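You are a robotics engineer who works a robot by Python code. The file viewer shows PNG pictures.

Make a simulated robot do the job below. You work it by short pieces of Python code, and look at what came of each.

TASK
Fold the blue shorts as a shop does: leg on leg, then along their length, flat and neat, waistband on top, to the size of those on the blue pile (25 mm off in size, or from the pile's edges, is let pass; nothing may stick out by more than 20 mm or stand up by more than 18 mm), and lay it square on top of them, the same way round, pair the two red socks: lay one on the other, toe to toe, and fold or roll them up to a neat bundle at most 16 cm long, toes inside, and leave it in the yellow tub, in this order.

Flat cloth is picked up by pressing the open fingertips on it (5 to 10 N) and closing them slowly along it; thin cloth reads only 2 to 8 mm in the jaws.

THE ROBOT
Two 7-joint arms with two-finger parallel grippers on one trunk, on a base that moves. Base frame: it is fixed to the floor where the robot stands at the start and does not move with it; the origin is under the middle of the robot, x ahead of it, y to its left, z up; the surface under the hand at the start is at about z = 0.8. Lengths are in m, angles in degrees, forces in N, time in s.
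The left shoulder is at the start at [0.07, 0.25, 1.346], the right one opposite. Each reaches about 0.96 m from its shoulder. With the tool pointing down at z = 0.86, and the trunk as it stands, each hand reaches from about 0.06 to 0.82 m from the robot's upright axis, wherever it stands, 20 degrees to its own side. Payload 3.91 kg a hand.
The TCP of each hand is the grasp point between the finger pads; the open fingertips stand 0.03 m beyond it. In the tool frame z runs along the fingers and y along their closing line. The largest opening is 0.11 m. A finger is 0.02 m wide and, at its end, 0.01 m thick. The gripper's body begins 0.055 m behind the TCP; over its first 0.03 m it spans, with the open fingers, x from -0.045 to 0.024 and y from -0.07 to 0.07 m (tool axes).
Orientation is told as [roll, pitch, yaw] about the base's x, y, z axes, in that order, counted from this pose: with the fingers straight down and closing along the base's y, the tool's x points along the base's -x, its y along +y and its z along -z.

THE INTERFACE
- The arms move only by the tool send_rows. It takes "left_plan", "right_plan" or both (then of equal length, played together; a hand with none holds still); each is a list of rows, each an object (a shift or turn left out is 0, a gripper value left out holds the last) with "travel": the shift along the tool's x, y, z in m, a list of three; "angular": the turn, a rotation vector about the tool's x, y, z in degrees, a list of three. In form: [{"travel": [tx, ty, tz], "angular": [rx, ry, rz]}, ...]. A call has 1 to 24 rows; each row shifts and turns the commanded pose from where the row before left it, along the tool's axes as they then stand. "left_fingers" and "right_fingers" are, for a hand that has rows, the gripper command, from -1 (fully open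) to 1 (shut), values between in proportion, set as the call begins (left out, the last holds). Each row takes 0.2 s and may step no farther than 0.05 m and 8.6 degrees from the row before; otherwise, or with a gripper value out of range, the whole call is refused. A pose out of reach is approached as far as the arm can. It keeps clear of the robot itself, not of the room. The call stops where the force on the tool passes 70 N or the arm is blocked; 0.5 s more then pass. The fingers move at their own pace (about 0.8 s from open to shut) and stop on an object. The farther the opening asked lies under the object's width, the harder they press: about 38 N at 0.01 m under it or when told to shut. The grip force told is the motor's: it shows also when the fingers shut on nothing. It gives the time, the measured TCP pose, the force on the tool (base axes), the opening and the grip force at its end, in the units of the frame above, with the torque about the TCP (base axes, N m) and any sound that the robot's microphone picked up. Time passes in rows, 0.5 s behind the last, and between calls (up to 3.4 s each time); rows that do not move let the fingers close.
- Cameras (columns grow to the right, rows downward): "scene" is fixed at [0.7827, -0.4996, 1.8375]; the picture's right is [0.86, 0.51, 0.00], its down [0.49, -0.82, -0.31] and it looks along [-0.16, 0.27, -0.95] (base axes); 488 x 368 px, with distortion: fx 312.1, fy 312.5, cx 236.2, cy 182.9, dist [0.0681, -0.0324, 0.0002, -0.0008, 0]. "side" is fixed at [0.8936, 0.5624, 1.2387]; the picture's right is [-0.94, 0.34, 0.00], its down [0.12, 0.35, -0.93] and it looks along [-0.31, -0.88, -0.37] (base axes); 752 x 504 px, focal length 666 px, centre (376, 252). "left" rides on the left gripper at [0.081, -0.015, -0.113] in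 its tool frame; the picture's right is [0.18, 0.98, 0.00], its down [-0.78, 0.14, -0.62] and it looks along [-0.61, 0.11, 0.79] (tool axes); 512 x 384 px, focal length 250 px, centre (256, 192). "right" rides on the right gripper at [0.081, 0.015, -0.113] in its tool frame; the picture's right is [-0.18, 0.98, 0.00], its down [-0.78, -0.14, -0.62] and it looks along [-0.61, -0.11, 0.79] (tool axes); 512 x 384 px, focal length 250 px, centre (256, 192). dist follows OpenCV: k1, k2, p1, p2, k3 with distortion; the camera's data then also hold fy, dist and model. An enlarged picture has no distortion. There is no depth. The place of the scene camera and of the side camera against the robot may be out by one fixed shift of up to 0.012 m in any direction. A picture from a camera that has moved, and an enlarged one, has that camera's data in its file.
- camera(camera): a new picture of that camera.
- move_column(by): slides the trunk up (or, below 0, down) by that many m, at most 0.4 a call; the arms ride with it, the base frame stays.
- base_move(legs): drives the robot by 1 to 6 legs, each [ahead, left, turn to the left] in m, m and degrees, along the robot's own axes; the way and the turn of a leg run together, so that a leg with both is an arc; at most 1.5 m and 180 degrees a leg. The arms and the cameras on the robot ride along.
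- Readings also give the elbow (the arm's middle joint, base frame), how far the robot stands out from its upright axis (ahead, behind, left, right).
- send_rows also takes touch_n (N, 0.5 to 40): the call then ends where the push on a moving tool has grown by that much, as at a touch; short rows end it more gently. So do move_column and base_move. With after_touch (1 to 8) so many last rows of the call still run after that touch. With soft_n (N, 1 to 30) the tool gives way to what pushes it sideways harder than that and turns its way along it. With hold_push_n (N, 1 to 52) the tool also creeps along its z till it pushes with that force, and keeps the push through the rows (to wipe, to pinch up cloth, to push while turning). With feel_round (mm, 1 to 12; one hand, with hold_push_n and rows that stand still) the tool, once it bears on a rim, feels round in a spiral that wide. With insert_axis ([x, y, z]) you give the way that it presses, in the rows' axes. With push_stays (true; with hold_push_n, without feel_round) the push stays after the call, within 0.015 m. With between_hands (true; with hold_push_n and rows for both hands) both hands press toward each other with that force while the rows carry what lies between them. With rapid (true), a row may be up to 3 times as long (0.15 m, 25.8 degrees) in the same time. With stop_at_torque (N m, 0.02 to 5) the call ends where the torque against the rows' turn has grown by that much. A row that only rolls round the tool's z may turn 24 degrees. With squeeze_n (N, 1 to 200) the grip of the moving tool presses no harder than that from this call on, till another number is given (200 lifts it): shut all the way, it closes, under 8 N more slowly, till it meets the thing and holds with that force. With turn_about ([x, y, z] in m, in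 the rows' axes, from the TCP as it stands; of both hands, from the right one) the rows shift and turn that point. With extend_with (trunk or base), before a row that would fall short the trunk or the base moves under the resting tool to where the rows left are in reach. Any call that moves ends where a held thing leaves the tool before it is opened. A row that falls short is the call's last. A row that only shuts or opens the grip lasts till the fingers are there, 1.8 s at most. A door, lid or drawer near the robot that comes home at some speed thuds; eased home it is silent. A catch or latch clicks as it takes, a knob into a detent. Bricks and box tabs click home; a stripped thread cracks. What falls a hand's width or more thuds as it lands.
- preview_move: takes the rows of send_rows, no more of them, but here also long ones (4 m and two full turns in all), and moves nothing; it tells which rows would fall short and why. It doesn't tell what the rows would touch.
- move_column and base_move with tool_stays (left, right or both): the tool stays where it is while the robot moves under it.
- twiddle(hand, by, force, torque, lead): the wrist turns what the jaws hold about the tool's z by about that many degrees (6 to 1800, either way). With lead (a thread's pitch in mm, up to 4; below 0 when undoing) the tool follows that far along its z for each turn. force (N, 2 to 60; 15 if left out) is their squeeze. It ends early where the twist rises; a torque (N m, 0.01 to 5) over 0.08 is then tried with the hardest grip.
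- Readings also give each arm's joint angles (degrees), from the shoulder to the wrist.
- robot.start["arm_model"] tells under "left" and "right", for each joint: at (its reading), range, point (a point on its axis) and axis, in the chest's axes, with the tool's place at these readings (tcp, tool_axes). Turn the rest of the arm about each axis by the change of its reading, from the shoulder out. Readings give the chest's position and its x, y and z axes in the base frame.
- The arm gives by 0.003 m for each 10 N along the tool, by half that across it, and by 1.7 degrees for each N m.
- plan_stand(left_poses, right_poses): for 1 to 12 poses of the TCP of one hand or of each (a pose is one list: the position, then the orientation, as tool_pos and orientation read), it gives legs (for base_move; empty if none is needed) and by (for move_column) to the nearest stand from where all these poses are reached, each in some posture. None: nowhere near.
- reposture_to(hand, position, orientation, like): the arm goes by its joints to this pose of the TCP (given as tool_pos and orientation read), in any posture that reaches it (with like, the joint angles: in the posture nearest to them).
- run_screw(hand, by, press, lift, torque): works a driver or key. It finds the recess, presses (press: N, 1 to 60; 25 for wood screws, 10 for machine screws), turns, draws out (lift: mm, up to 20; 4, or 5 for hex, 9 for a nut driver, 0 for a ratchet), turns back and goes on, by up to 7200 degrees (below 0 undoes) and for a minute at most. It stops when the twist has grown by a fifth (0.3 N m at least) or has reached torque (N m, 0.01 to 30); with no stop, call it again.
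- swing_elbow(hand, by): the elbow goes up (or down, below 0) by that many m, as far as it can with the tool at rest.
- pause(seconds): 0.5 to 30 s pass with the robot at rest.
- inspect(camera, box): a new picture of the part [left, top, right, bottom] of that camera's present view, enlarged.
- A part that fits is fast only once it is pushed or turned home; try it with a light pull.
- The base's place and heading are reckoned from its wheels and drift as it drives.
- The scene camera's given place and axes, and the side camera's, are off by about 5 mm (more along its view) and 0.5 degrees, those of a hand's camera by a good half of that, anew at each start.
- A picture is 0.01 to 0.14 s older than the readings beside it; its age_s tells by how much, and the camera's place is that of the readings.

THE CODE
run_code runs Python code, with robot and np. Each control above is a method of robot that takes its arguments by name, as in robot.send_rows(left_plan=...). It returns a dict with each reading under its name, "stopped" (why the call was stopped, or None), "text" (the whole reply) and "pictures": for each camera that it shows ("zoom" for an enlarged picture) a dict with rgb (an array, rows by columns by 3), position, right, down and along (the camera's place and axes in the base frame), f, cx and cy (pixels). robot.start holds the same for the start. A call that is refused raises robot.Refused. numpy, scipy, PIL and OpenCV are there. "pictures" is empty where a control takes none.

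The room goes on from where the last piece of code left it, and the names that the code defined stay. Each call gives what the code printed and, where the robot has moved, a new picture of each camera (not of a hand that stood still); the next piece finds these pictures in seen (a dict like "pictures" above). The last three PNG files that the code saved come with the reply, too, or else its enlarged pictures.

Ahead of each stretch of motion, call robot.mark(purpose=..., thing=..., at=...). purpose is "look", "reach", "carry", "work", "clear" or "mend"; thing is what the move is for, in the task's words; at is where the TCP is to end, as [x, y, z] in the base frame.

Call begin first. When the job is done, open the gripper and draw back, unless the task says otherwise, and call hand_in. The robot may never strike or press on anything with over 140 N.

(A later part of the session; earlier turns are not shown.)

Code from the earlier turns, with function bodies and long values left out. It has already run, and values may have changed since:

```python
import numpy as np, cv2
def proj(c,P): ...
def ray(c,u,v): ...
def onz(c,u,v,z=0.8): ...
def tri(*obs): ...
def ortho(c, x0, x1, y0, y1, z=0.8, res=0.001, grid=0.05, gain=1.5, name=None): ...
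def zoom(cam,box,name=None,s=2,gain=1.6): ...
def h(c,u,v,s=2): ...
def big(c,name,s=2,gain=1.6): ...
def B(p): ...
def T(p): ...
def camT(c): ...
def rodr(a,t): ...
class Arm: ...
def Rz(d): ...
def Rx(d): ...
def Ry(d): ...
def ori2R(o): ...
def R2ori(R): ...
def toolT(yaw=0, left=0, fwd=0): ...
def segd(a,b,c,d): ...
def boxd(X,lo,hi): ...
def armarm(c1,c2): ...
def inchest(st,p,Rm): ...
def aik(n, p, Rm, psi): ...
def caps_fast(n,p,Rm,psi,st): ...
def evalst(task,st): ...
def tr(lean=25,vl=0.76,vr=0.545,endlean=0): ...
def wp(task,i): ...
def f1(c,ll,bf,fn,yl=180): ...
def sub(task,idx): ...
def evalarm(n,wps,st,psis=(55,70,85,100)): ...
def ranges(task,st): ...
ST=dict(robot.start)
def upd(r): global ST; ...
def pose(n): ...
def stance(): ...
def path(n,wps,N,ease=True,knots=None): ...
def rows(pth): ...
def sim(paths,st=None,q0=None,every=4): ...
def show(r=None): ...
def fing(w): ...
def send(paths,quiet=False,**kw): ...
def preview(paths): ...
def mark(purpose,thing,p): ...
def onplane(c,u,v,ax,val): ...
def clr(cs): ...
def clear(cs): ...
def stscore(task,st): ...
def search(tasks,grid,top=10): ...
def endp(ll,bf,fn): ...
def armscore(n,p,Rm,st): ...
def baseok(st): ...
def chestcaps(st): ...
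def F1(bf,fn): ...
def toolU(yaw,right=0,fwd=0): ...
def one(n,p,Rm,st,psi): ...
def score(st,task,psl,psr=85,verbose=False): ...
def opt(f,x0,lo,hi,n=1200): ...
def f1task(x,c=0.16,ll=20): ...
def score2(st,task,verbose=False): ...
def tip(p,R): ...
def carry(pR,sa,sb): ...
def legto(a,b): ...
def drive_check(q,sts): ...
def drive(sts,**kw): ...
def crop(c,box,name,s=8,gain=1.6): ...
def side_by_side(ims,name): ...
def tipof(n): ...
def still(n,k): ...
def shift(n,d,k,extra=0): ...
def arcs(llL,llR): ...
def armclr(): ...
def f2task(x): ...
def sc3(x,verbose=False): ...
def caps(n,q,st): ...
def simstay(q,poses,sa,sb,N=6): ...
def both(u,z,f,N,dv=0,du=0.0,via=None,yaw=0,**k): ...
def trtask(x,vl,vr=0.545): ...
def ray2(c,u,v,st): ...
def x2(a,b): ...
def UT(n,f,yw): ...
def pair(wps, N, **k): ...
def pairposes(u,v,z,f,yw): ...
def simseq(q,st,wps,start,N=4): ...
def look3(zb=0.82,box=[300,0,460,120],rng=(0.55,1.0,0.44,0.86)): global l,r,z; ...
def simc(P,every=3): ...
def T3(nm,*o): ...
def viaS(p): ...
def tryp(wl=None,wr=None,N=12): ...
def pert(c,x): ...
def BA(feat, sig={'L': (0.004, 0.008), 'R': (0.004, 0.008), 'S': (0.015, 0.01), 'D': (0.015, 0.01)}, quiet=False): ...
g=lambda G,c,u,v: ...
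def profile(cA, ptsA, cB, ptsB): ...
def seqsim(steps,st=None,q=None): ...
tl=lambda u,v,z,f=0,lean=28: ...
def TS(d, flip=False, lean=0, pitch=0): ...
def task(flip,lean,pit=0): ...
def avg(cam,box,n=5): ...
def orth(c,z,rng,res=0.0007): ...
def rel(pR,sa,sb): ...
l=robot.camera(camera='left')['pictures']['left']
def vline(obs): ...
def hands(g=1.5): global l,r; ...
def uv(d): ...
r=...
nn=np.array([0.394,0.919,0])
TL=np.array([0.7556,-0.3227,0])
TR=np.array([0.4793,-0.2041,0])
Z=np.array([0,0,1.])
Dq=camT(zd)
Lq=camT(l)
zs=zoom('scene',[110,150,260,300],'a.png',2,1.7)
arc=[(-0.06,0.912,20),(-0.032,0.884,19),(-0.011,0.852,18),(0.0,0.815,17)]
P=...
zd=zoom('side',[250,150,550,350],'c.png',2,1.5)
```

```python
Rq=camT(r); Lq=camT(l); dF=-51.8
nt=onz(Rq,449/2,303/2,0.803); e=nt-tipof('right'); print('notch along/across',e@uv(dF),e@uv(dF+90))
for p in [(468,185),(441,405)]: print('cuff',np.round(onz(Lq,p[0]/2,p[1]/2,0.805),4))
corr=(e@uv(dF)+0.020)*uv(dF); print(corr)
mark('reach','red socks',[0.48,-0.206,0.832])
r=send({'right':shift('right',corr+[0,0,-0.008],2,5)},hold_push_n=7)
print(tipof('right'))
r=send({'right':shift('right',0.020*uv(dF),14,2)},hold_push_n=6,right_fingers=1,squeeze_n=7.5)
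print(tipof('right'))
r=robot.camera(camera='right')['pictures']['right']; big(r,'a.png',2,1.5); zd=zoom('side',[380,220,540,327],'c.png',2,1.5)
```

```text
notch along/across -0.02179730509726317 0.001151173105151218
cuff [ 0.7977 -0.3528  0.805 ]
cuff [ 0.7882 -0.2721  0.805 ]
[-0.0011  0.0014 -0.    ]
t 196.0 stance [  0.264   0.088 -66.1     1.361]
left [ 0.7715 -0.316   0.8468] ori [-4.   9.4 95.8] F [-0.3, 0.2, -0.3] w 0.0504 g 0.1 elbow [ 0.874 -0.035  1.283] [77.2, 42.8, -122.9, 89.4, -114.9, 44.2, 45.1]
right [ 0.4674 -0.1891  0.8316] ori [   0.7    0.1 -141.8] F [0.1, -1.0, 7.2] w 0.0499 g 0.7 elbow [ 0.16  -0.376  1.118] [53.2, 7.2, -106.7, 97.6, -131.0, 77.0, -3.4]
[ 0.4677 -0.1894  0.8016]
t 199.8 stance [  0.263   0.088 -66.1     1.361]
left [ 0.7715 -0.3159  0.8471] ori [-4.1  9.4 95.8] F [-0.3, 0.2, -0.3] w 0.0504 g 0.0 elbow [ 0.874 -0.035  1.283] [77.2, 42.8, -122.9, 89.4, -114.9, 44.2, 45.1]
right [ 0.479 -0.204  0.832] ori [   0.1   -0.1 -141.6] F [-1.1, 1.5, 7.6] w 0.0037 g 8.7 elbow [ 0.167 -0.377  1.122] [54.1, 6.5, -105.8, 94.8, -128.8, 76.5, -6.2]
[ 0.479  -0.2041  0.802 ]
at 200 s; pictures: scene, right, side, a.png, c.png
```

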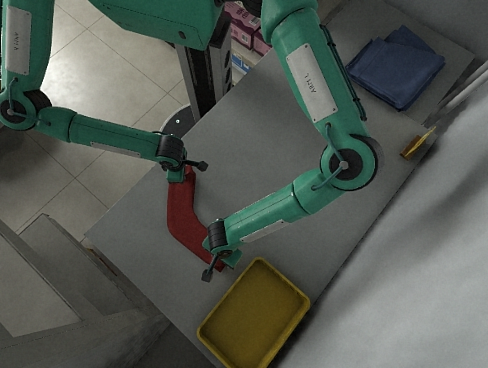

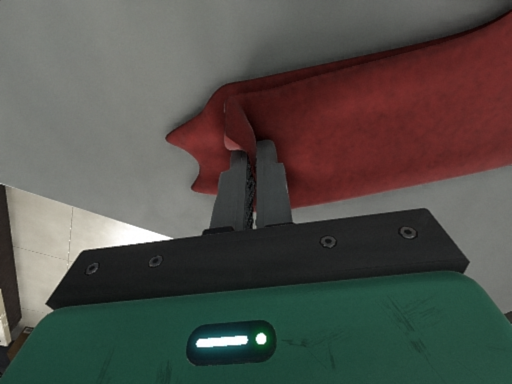

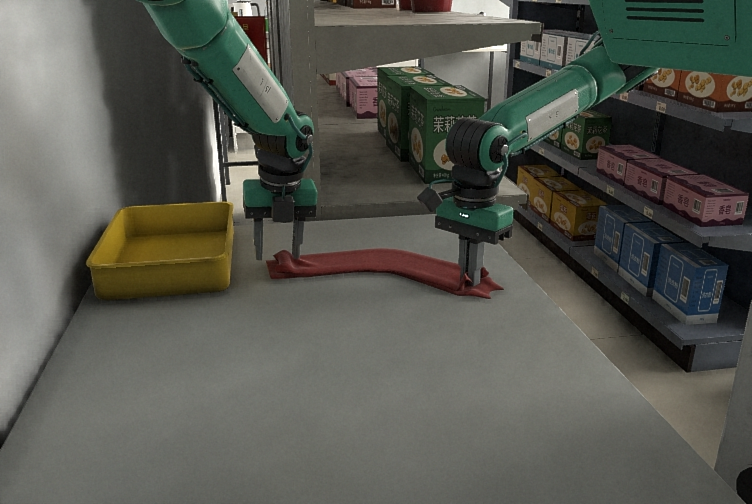

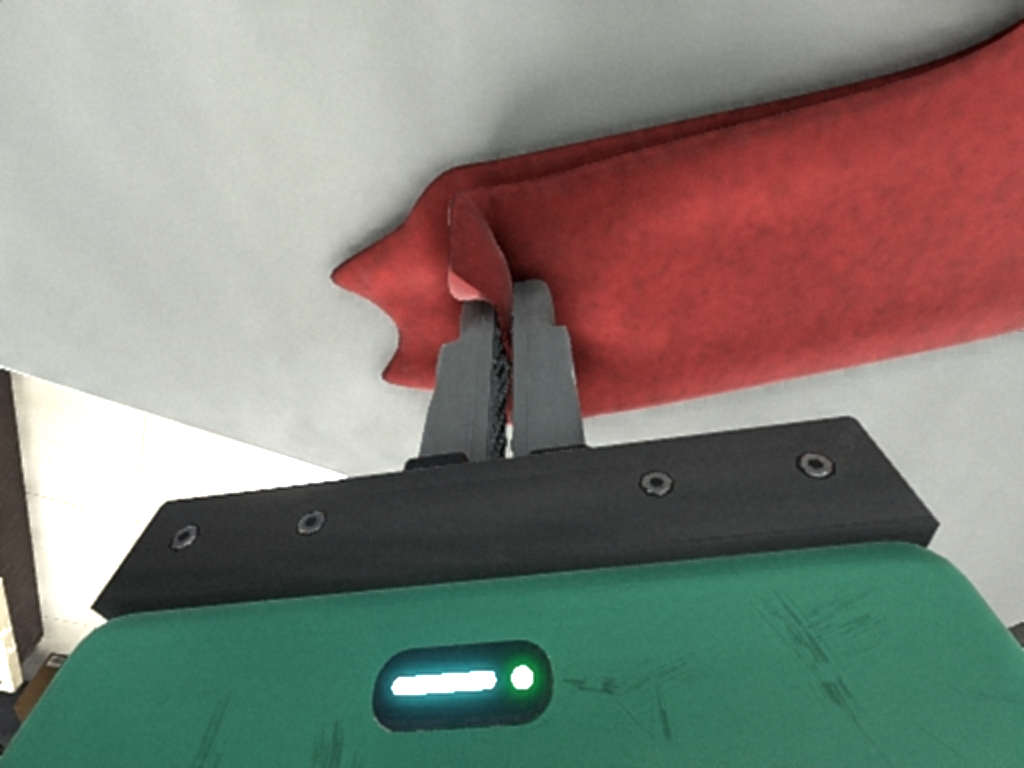

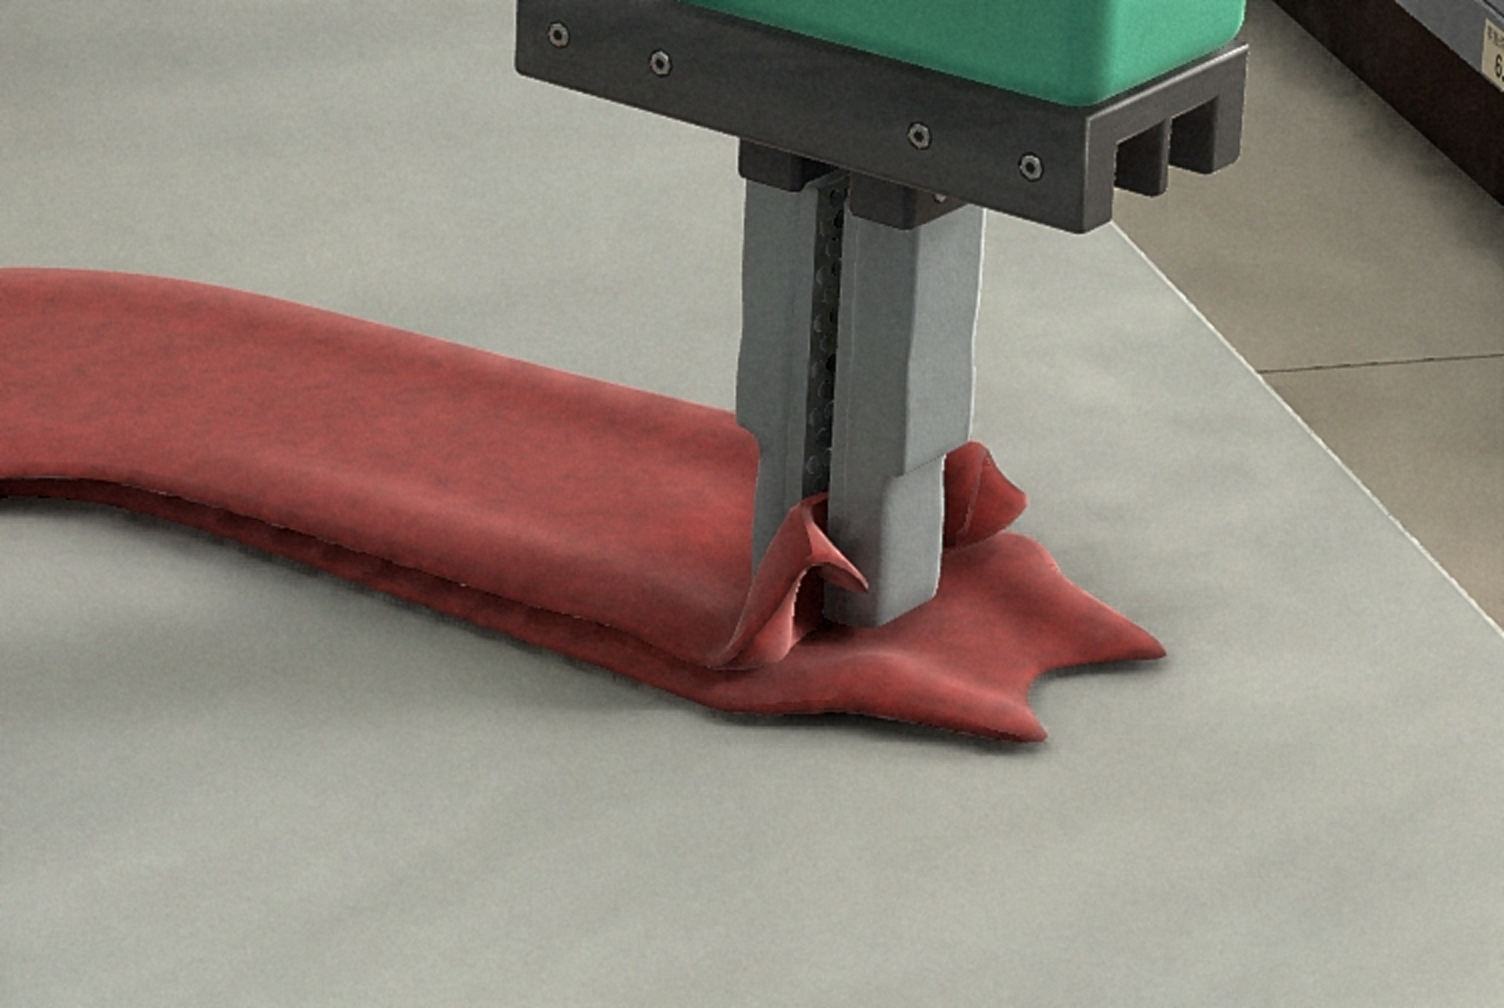

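```python
mark('mend','red socks',[0.478,-0.203,0.832])
c0=np.array([0.4677,-0.1894,0])-0.002*uv(dF)
P={'right':path('right',[tip([0.474,-0.198,0.811],TS(dF,False,0,-3)),tip(c0+0.811*Z,TS(dF,False,0,-6.5))],5,ease=False)}
send(P,right_fingers=fing(0.054),squeeze_n=200)
r=send({'right':shift('right',[0,0,-0.006],2,4)},hold_push_n=8)
print(tipof('right'))
r=robot.camera(camera='right')['pictures']['right']; big(r,'a.png',2,1.5); zd=zoom('side',[380,220,540,327],'c.png',2,1.5)
```

```text
t 201.2 stance [  0.264   0.087 -66.1     1.361]
left [ 0.7717 -0.3161  0.8469] ori [-4.   9.4 95.8] F [-0.2, 0.1, -0.3] w 0.0504 g 0.0 elbow [ 0.874 -0.035  1.283] [77.2, 42.8, -122.9, 89.5, -114.9, 44.3, 45.1]
right [ 0.4646 -0.1861  0.8381] ori [   6.4    0.2 -142. ] F [-0.1, -0.2, 0.2] w 0.0535 g 0.0 elbow [ 0.156 -0.377  1.118] [53.3, 7.7, -108.4, 101.3, -138.0, 78.0, 1.6]
t 202.5 stance [  0.264   0.088 -66.1     1.361]
left [ 0.7714 -0.316   0.8468] ori [-4.   9.4 95.8] F [-0.1, 0.0, -0.1] w 0.0504 g 0.1 elbow [ 0.874 -0.035  1.283] [77.2, 42.8, -122.9, 89.5, -114.9, 44.3, 45.1]
right [ 0.4655 -0.1862  0.8315] ori [   6.     0.1 -141.9] F [-0.6, -0.9, 7.8] w 0.0535 g 0.2 elbow [ 0.158 -0.376  1.116] [52.9, 7.5, -108.5, 100.1, -137.8, 77.3, 1.0]
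[ 0.4675 -0.1886  0.8017]
at 203 s; pictures: scene, right, side, a.png, c.png
```

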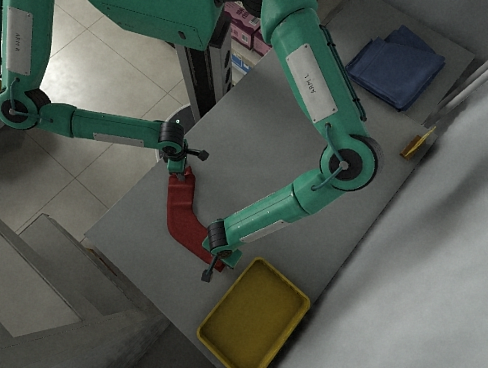

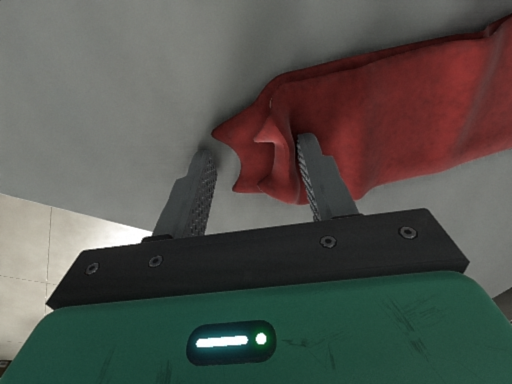

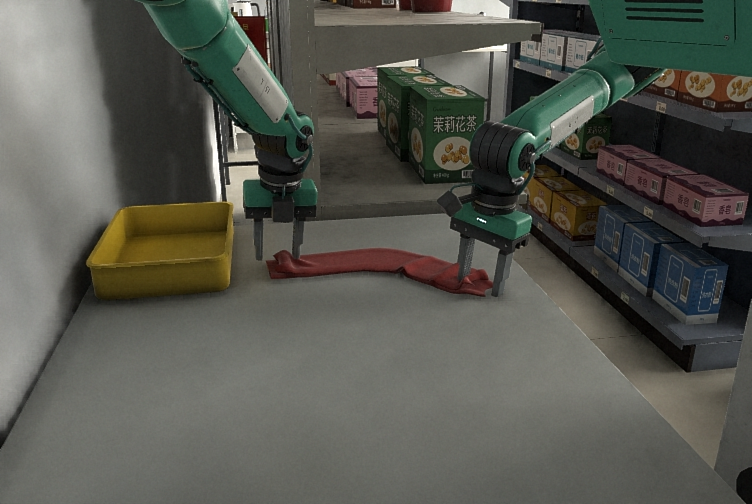

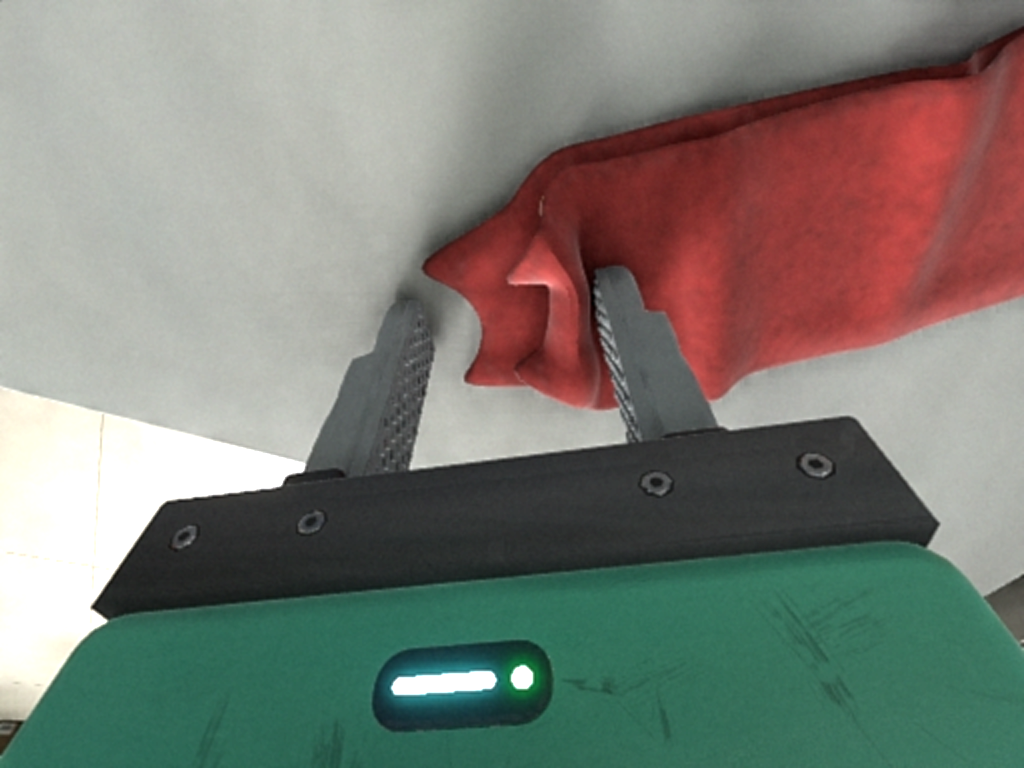

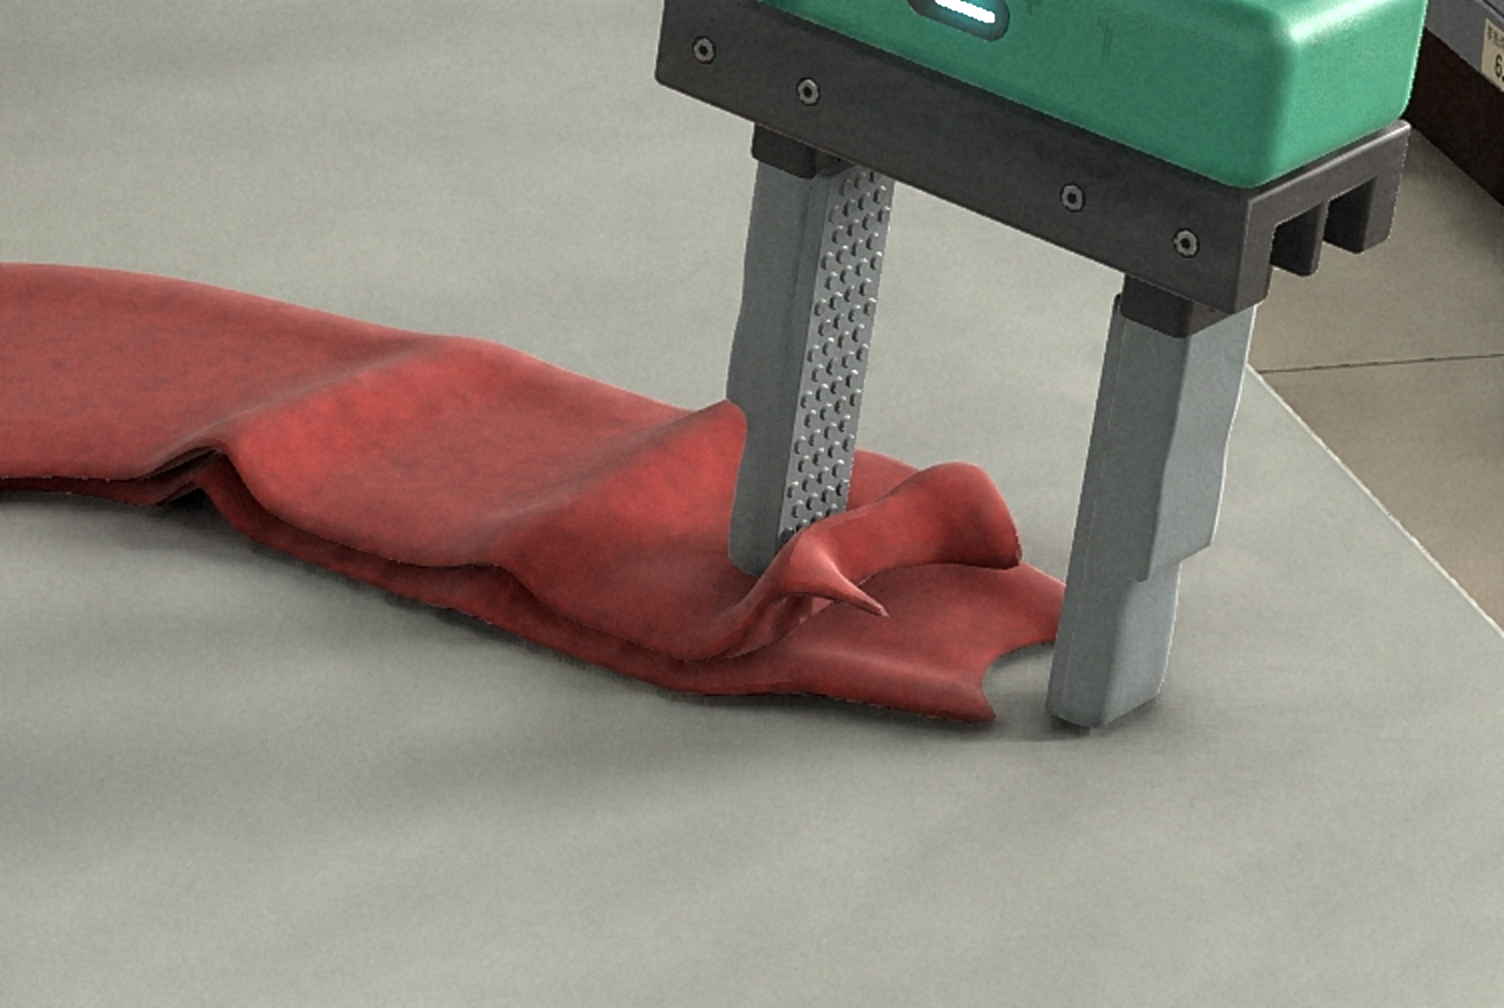

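```python
print(ST['time'], tipof('right'))
t0=tipof('right')
P={'right':path('right',[tip(t0+0.014*uv(dF),TS(dF,False,0,-10))],15,ease=False)}; P['right']+= [P['right'][-1]]*3
r=send(P,hold_push_n=7,right_fingers=1,squeeze_n=7.5)
print(tipof('right'))
r=robot.camera(camera='right')['pictures']['right']; big(r,'a.png',2,1.5); zd=zoom('side',[380,220,540,327],'c.png',2,1.5)
```

```text
202.5 [ 0.4675 -0.1886  0.8017]
t 206.3 stance [  0.264   0.088 -66.1     1.361]
left [ 0.7716 -0.316   0.847 ] ori [-4.   9.4 95.8] F [-0.1, 0.0, -0.1] w 0.0504 g 0.1 elbow [ 0.874 -0.035  1.283] [77.2, 42.8, -122.9, 89.5, -114.9, 44.3, 45.1]
right [ 0.473  -0.1961  0.8304] ori [  10.9    0.  -141.8] F [0.5, -0.6, 7.1] w 0.0068 g 6.9 elbow [ 0.159 -0.375  1.116] [53.1, 7.3, -109.5, 100.1, -142.9, 77.0, 2.8]
[ 0.4765 -0.2005  0.8009]
at 206 s; pictures: scene, right, side, a.png, c.png
```

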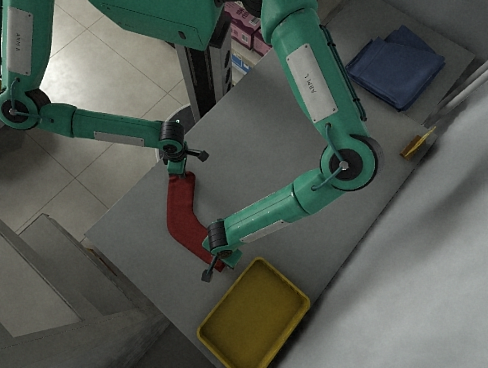

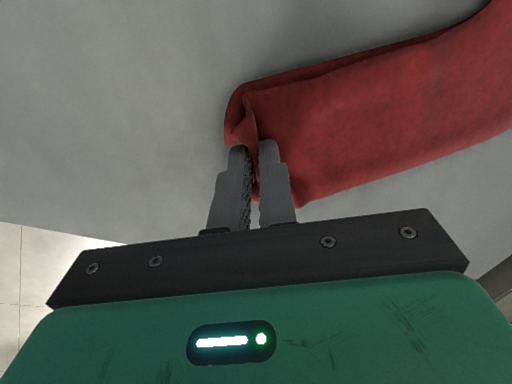

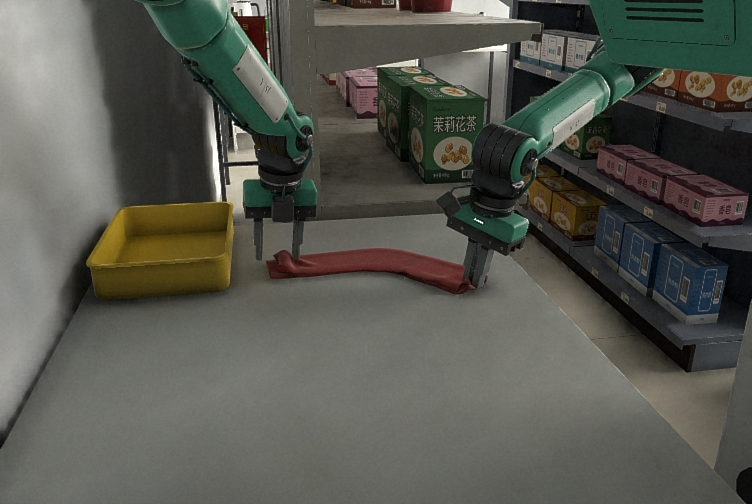

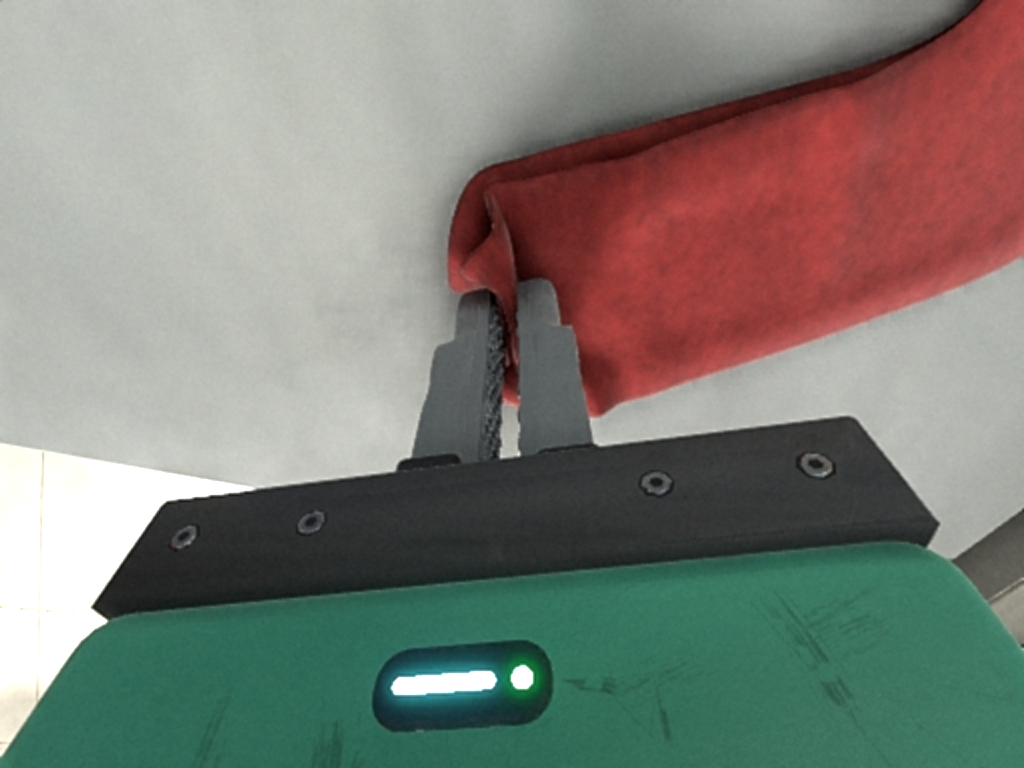

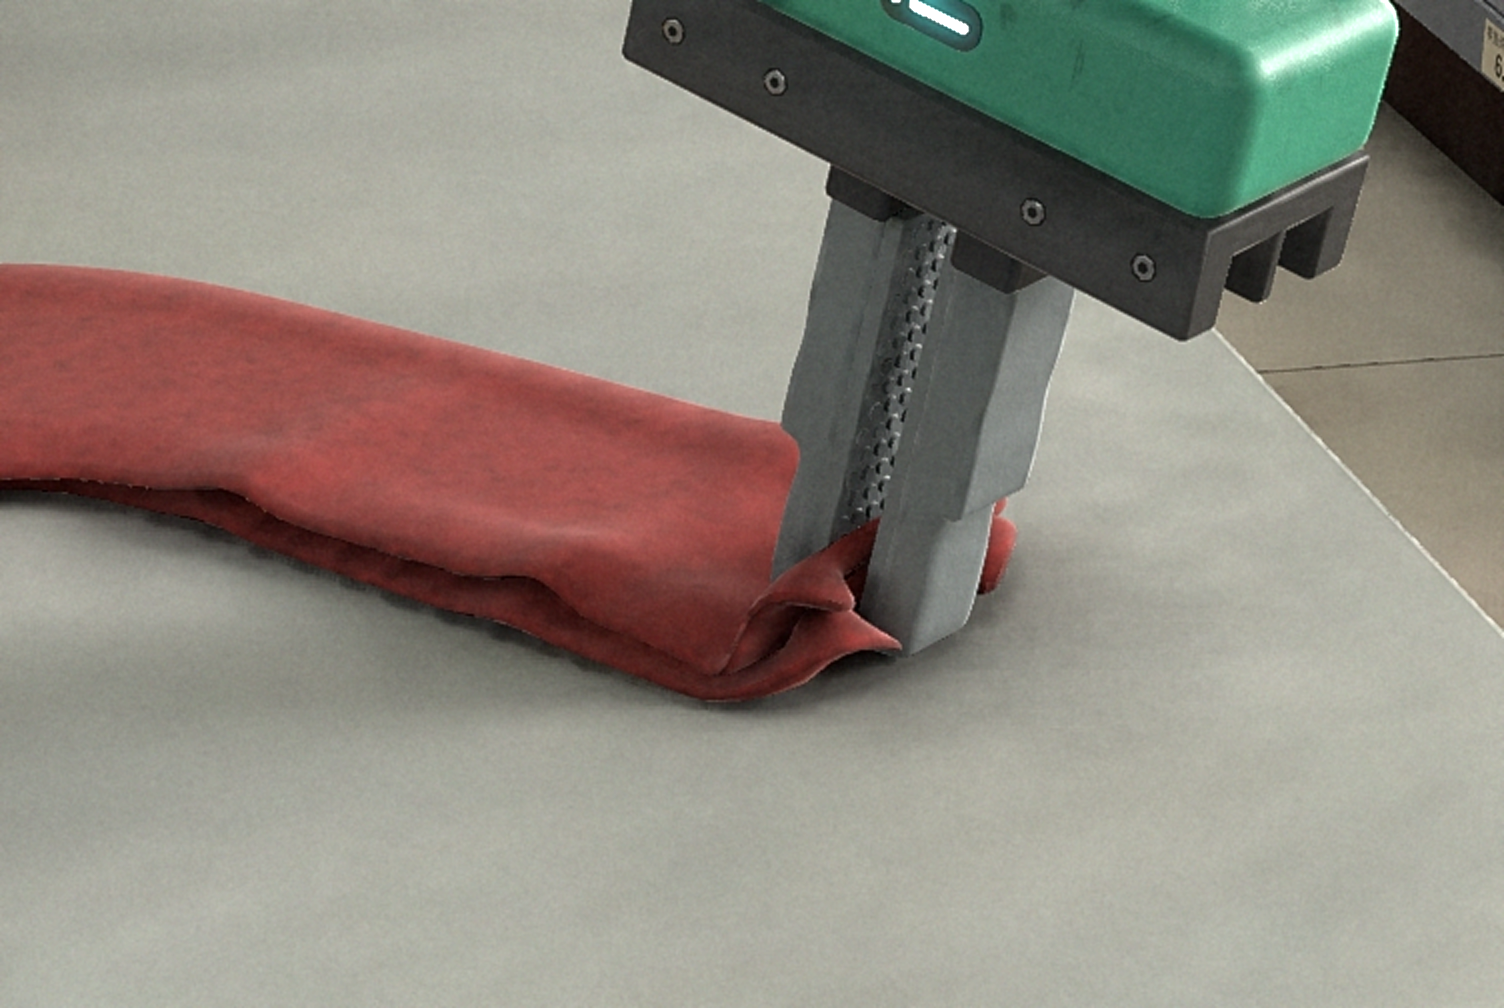

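```python
PA=np.array([0.4765,-0.2005,0]); dv=uv(-49.5)
wp=[(0.018,0.835,-5),(0.06,0.86,6),(0.108,0.853,16),(0.138,0.822,20)]
mark('work','red socks',list(PA+0.148*dv+0.85*Z))
P={'right':path('right',[tip(PA+s*dv+zz*Z,TS(dF,False,0,pt)) for s,zz,pt in wp],16),
   'left':path('left',[tip([0.778,-0.315,0.865],TS(6.7,True,8,-2)),tip([0.81,-0.27,0.93],TS(6.7,True,5,3))],16)}
simc(P,4)
send(P,right_fingers=1,squeeze_n=15)
print(tipof('right'))
hands(); zd=zoom('side',[300,200,500,333],'c.png',2,1.5)
```

```text
0 | l e0.000 el[ 0.88 -0.04  1.28] 0.120 wall q[  77   42 -123   89 -114   44   45] | r e0.000 el[ 0.16 -0.37  1.12] 0.146 Rshelf q[  53    7 -110  100 -143   76    2] aa 0.176
 4 | l e0.000 el[ 0.88 -0.03  1.3 ] 0.111 wall q[  80   45 -122   92 -111   46   42] | r e0.000 el[ 0.17 -0.39  1.14] 0.130 Rshelf q[  57    7 -105   99 -130   79   -4] aa 0.150
 8 | l e0.000 el[ 0.89 -0.01  1.32] 0.101 wall q[  83   48 -122   95 -105   49   38] | r e0.000 el[ 0.19 -0.39  1.16] 0.121 Rshelf q[  60    5  -99   89 -115   81  -16] aa 0.095
12 | l e0.000 el[0.91 0.02 1.33] 0.090 wall q[  86   53 -121   98 -100   51   32] | r e0.000 el[ 0.23 -0.38  1.16] 0.134 Rshelf q[  60   -1  -95   70 -103   84  -30] aa 0.047
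16 | l e0.000 el[0.91 0.05 1.34] 0.082 wall q[  88   57 -121  100  -97   53   28] | r e0.000 el[ 0.26 -0.35  1.15] 0.161 Rshelf q[  58   -7  -95   54 -100   84  -41] aa 0.073
t 209.9 stance [  0.265   0.087 -66.1     1.362]
left [ 0.8119 -0.2667  0.9597] ori [ 3.   5.3 97.1] F [-0.3, 0.2, -0.1] w 0.0504 g 0.1 elbow [0.911 0.057 1.345] [88.2, 58.1, -120.3, 100.7, -97.8, 52.8, 28.1]
right [ 0.5724 -0.3142  0.8468] ori [ -20.3   -0.2 -142.1] F [-0.4, 0.3, -0.3] w 0.0055 g 16.7 elbow [ 0.261 -0.35   1.152] [58.0, -7.4, -94.7, 53.7, -100.5, 84.5, -40.4]
[ 0.566  -0.306   0.8187]
at 210 s; pictures: scene, right, left, side, a.png, b.png, c.png
```

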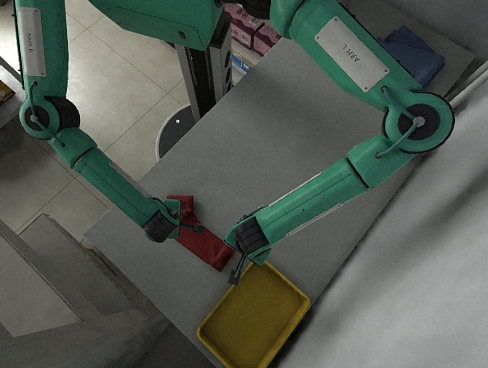

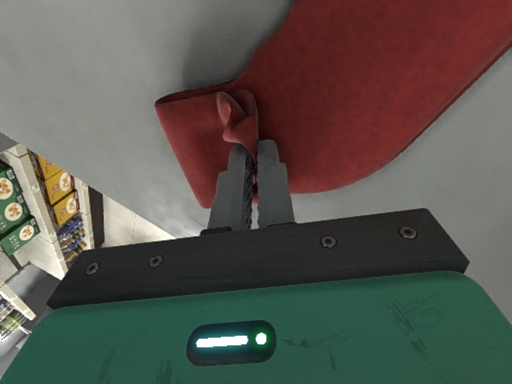

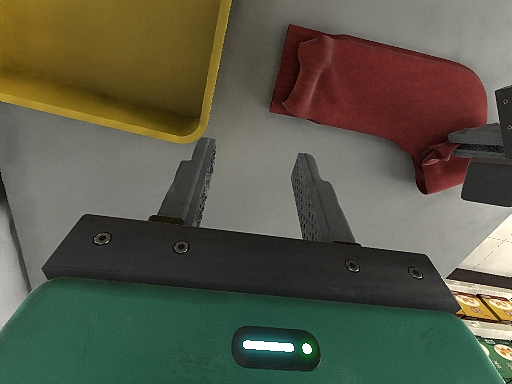

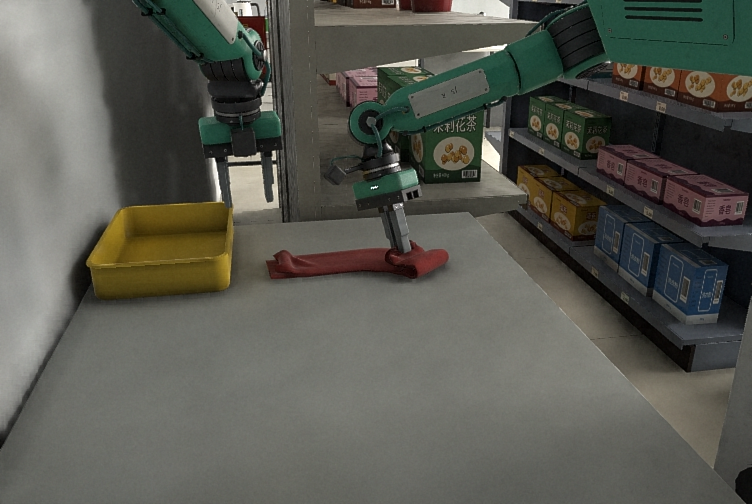

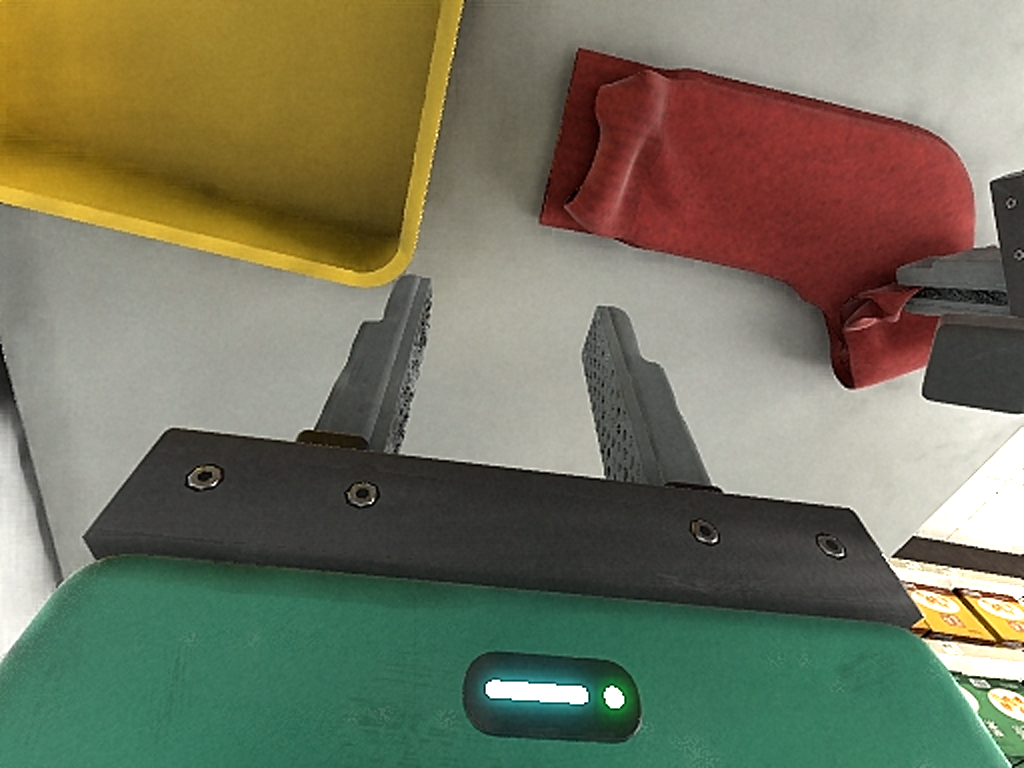

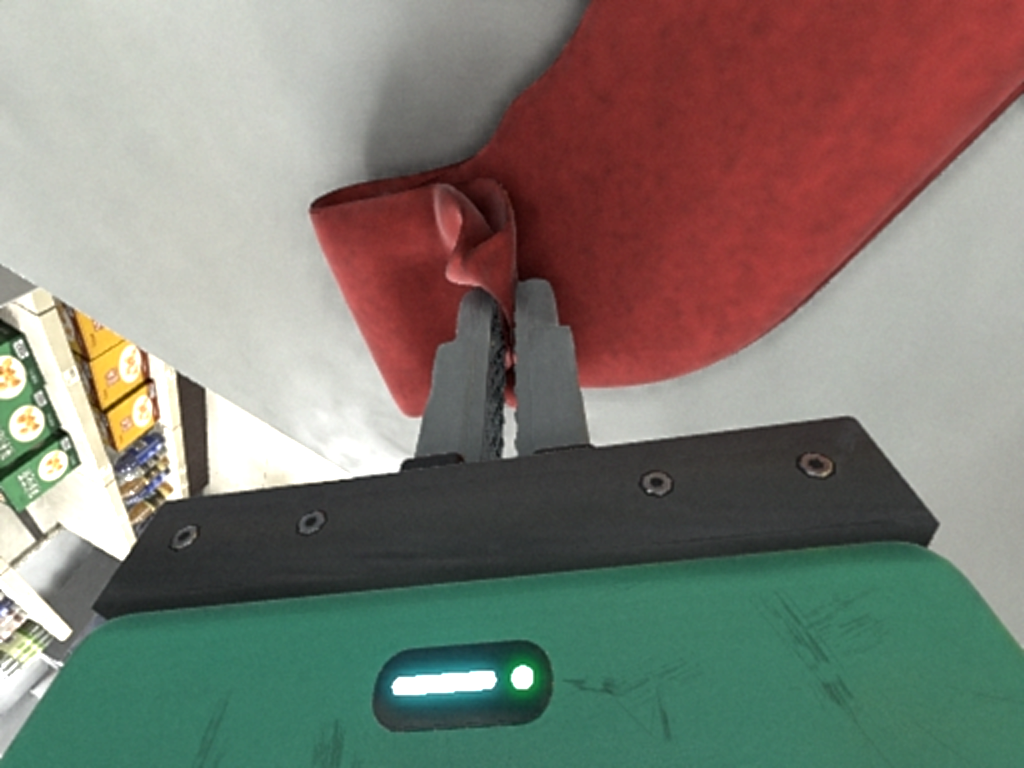

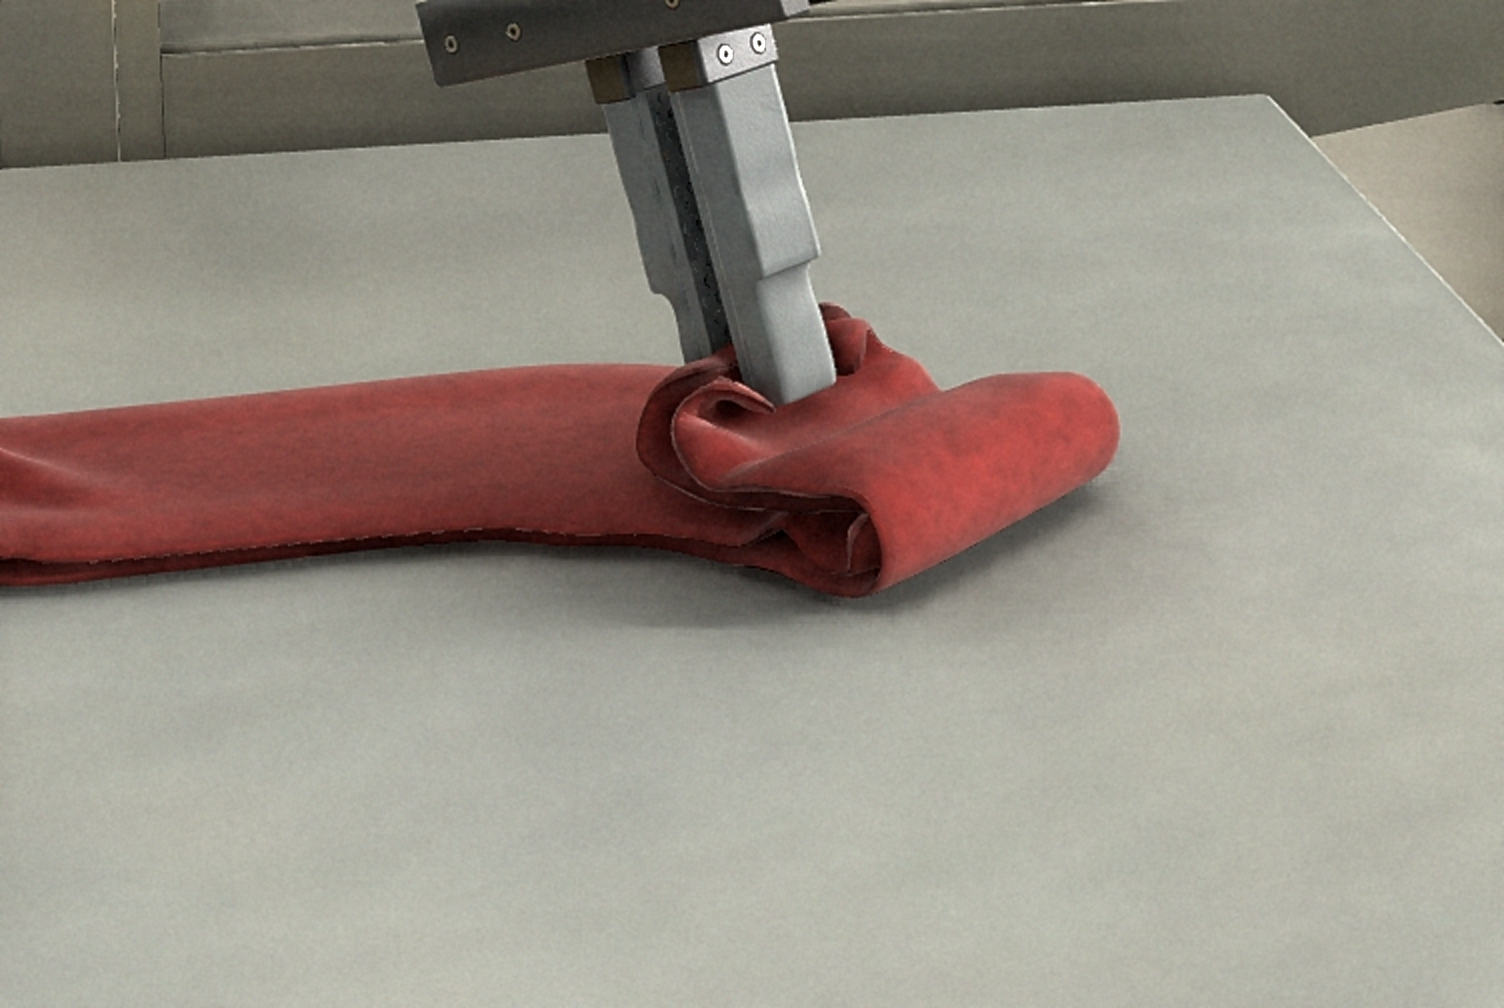

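```python
Rq=camT(r); Lq=camT(l)
o=[ortho(c,0.48,0.84,-0.43,-0.19,0.808,0.0005,0.05,1.6) for c in (Lq,Rq)]
side_by_side(o,'a.png')
wp=[(0.585,-0.312,0.865,-38,10),(0.628,-0.320,0.892,-16,-4),(0.675,-0.320,0.862,-3,-14),(0.712,-0.318,0.824,1,-20)]
P={'right':path('right',[tip([u,v,zz],TS(d,False,0,pt)) for u,v,zz,d,pt in wp],17)}
simc(P,3); preview(P)
```

```text
0 | l e0.000 el[0.92 0.06 1.34] 0.080 wall q[  88   58 -120  101  -98   53   28] | r e0.000 el[ 0.27 -0.35  1.15] 0.162 Rshelf q[  58   -8  -95   53 -100   84  -41] aa 0.080
 3 | l e0.000 el[0.92 0.06 1.34] 0.080 wall q[  88   58 -120  101  -98   53   28] | r e0.000 el[ 0.26 -0.36  1.17] 0.146 Rshelf q[  61   -6  -96   60 -103   84  -42] aa 0.056
 6 | l e0.000 el[0.92 0.06 1.34] 0.080 wall q[  88   58 -120  101  -98   53   28] | r e0.000 el[ 0.26 -0.38  1.19] 0.134 Rshelf q[  64   -5  -97   67 -107   81  -47] aa 0.046
 9 | l e0.000 el[0.92 0.06 1.34] 0.080 wall q[  88   58 -120  101  -98   53   28] | r e0.000 el[ 0.26 -0.38  1.2 ] 0.127 Rshelf q[  66   -5  -98   70 -111   76  -55] aa 0.050
12 | l e0.000 el[0.92 0.06 1.34] 0.080 wall q[  88   58 -120  101  -98   53   28] | r e0.000 el[ 0.26 -0.38  1.2 ] 0.130 Rshelf q[  66   -5  -99   70 -114   69  -65] aa 0.054
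15 | l e0.000 el[0.92 0.06 1.34] 0.080 wall q[  88   58 -120  101  -98   53   28] | r e0.000 el[ 0.28 -0.36  1.17] 0.154 Rshelf q[  62   -9  -99   61 -116   57  -78] aa 0.049
17 | l e0.000 el[0.92 0.06 1.34] 0.080 wall q[  88   58 -120  101  -98   53   28] | r e0.000 el[ 0.29 -0.34  1.16] 0.175 Rshelf q[  59  -12  -99   53 -116   51  -84] aa 0.058
right_plan max step 0.022 m 4.5 deg
every row is in reach
at 210 s; pictures: scene, side, a.png
```

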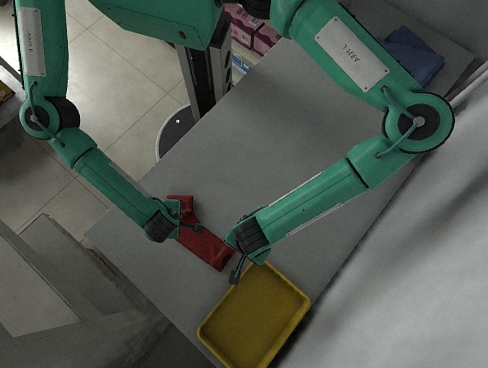

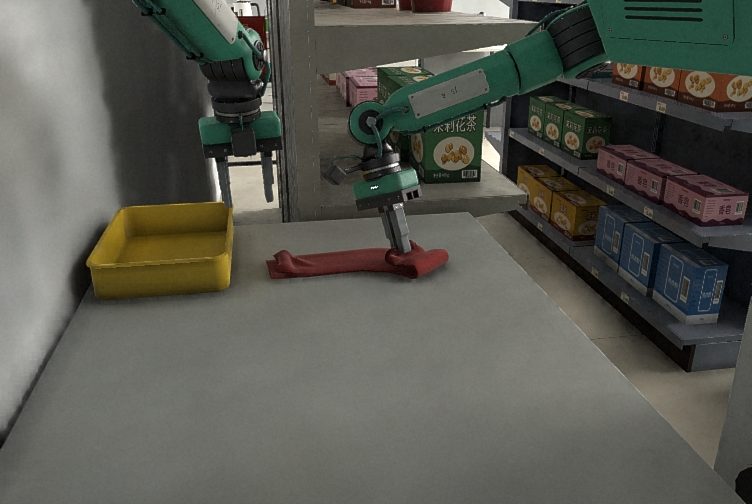

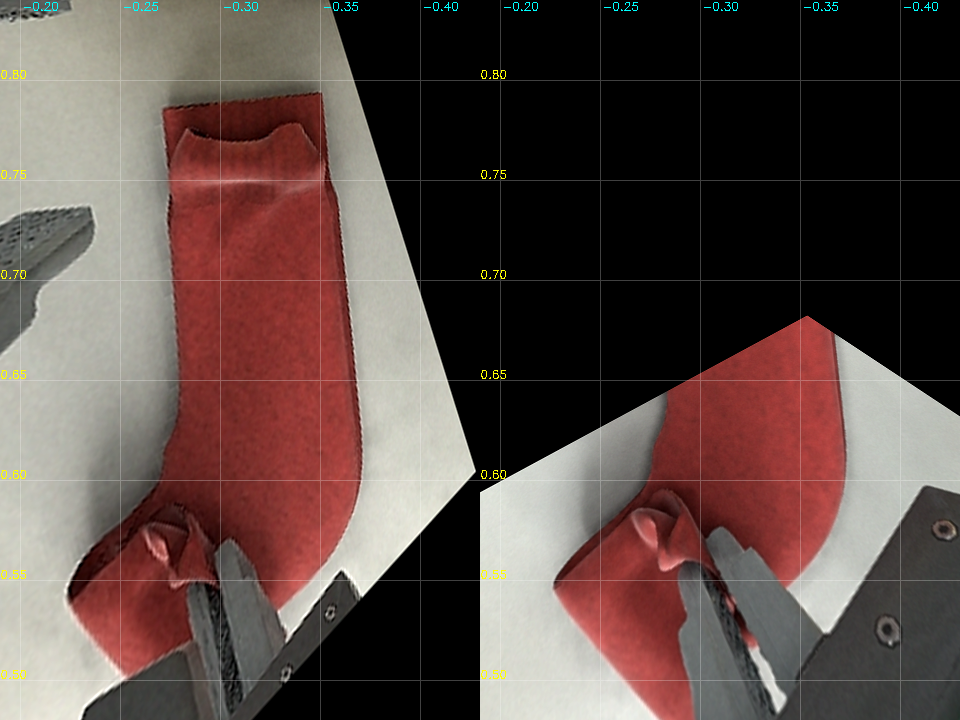

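```python
wp=[(0.585,-0.313,0.865,-38,10),(0.63,-0.324,0.892,-16,-4),(0.68,-0.324,0.862,-3,-14),(0.718,-0.322,0.824,1,-19)]
mark('work','red socks',[0.708,-0.322,0.852])
send({'right':path('right',[tip([u,v,zz],TS(d,False,0,pt)) for u,v,zz,d,pt in wp],16)})
print(tipof('right'))
hands(); zd=zoom('side',[240,200,440,333],'c.png',2,1.5)
```

```text
t 213.5 stance [  0.265   0.087 -66.1     1.362]
left [ 0.8119 -0.267   0.9595] ori [ 3.   5.3 97.1] F [-0.5, 0.2, -0.1] w 0.0504 g 0.1 elbow [0.911 0.057 1.345] [88.2, 58.0, -120.3, 100.7, -97.8, 52.8, 28.1]
right [ 0.7085 -0.3219  0.8523] ori [ 18.8   0.  -88.9] F [-0.1, -0.1, 0.2] w 0.0053 g 15.6 elbow [ 0.296 -0.33   1.165] [59.6, -13.4, -99.4, 50.9, -114.5, 51.8, -85.7]
[ 0.7182 -0.3217  0.8239]
at 214 s; pictures: scene, right, side, a.png, b.png, c.png
```

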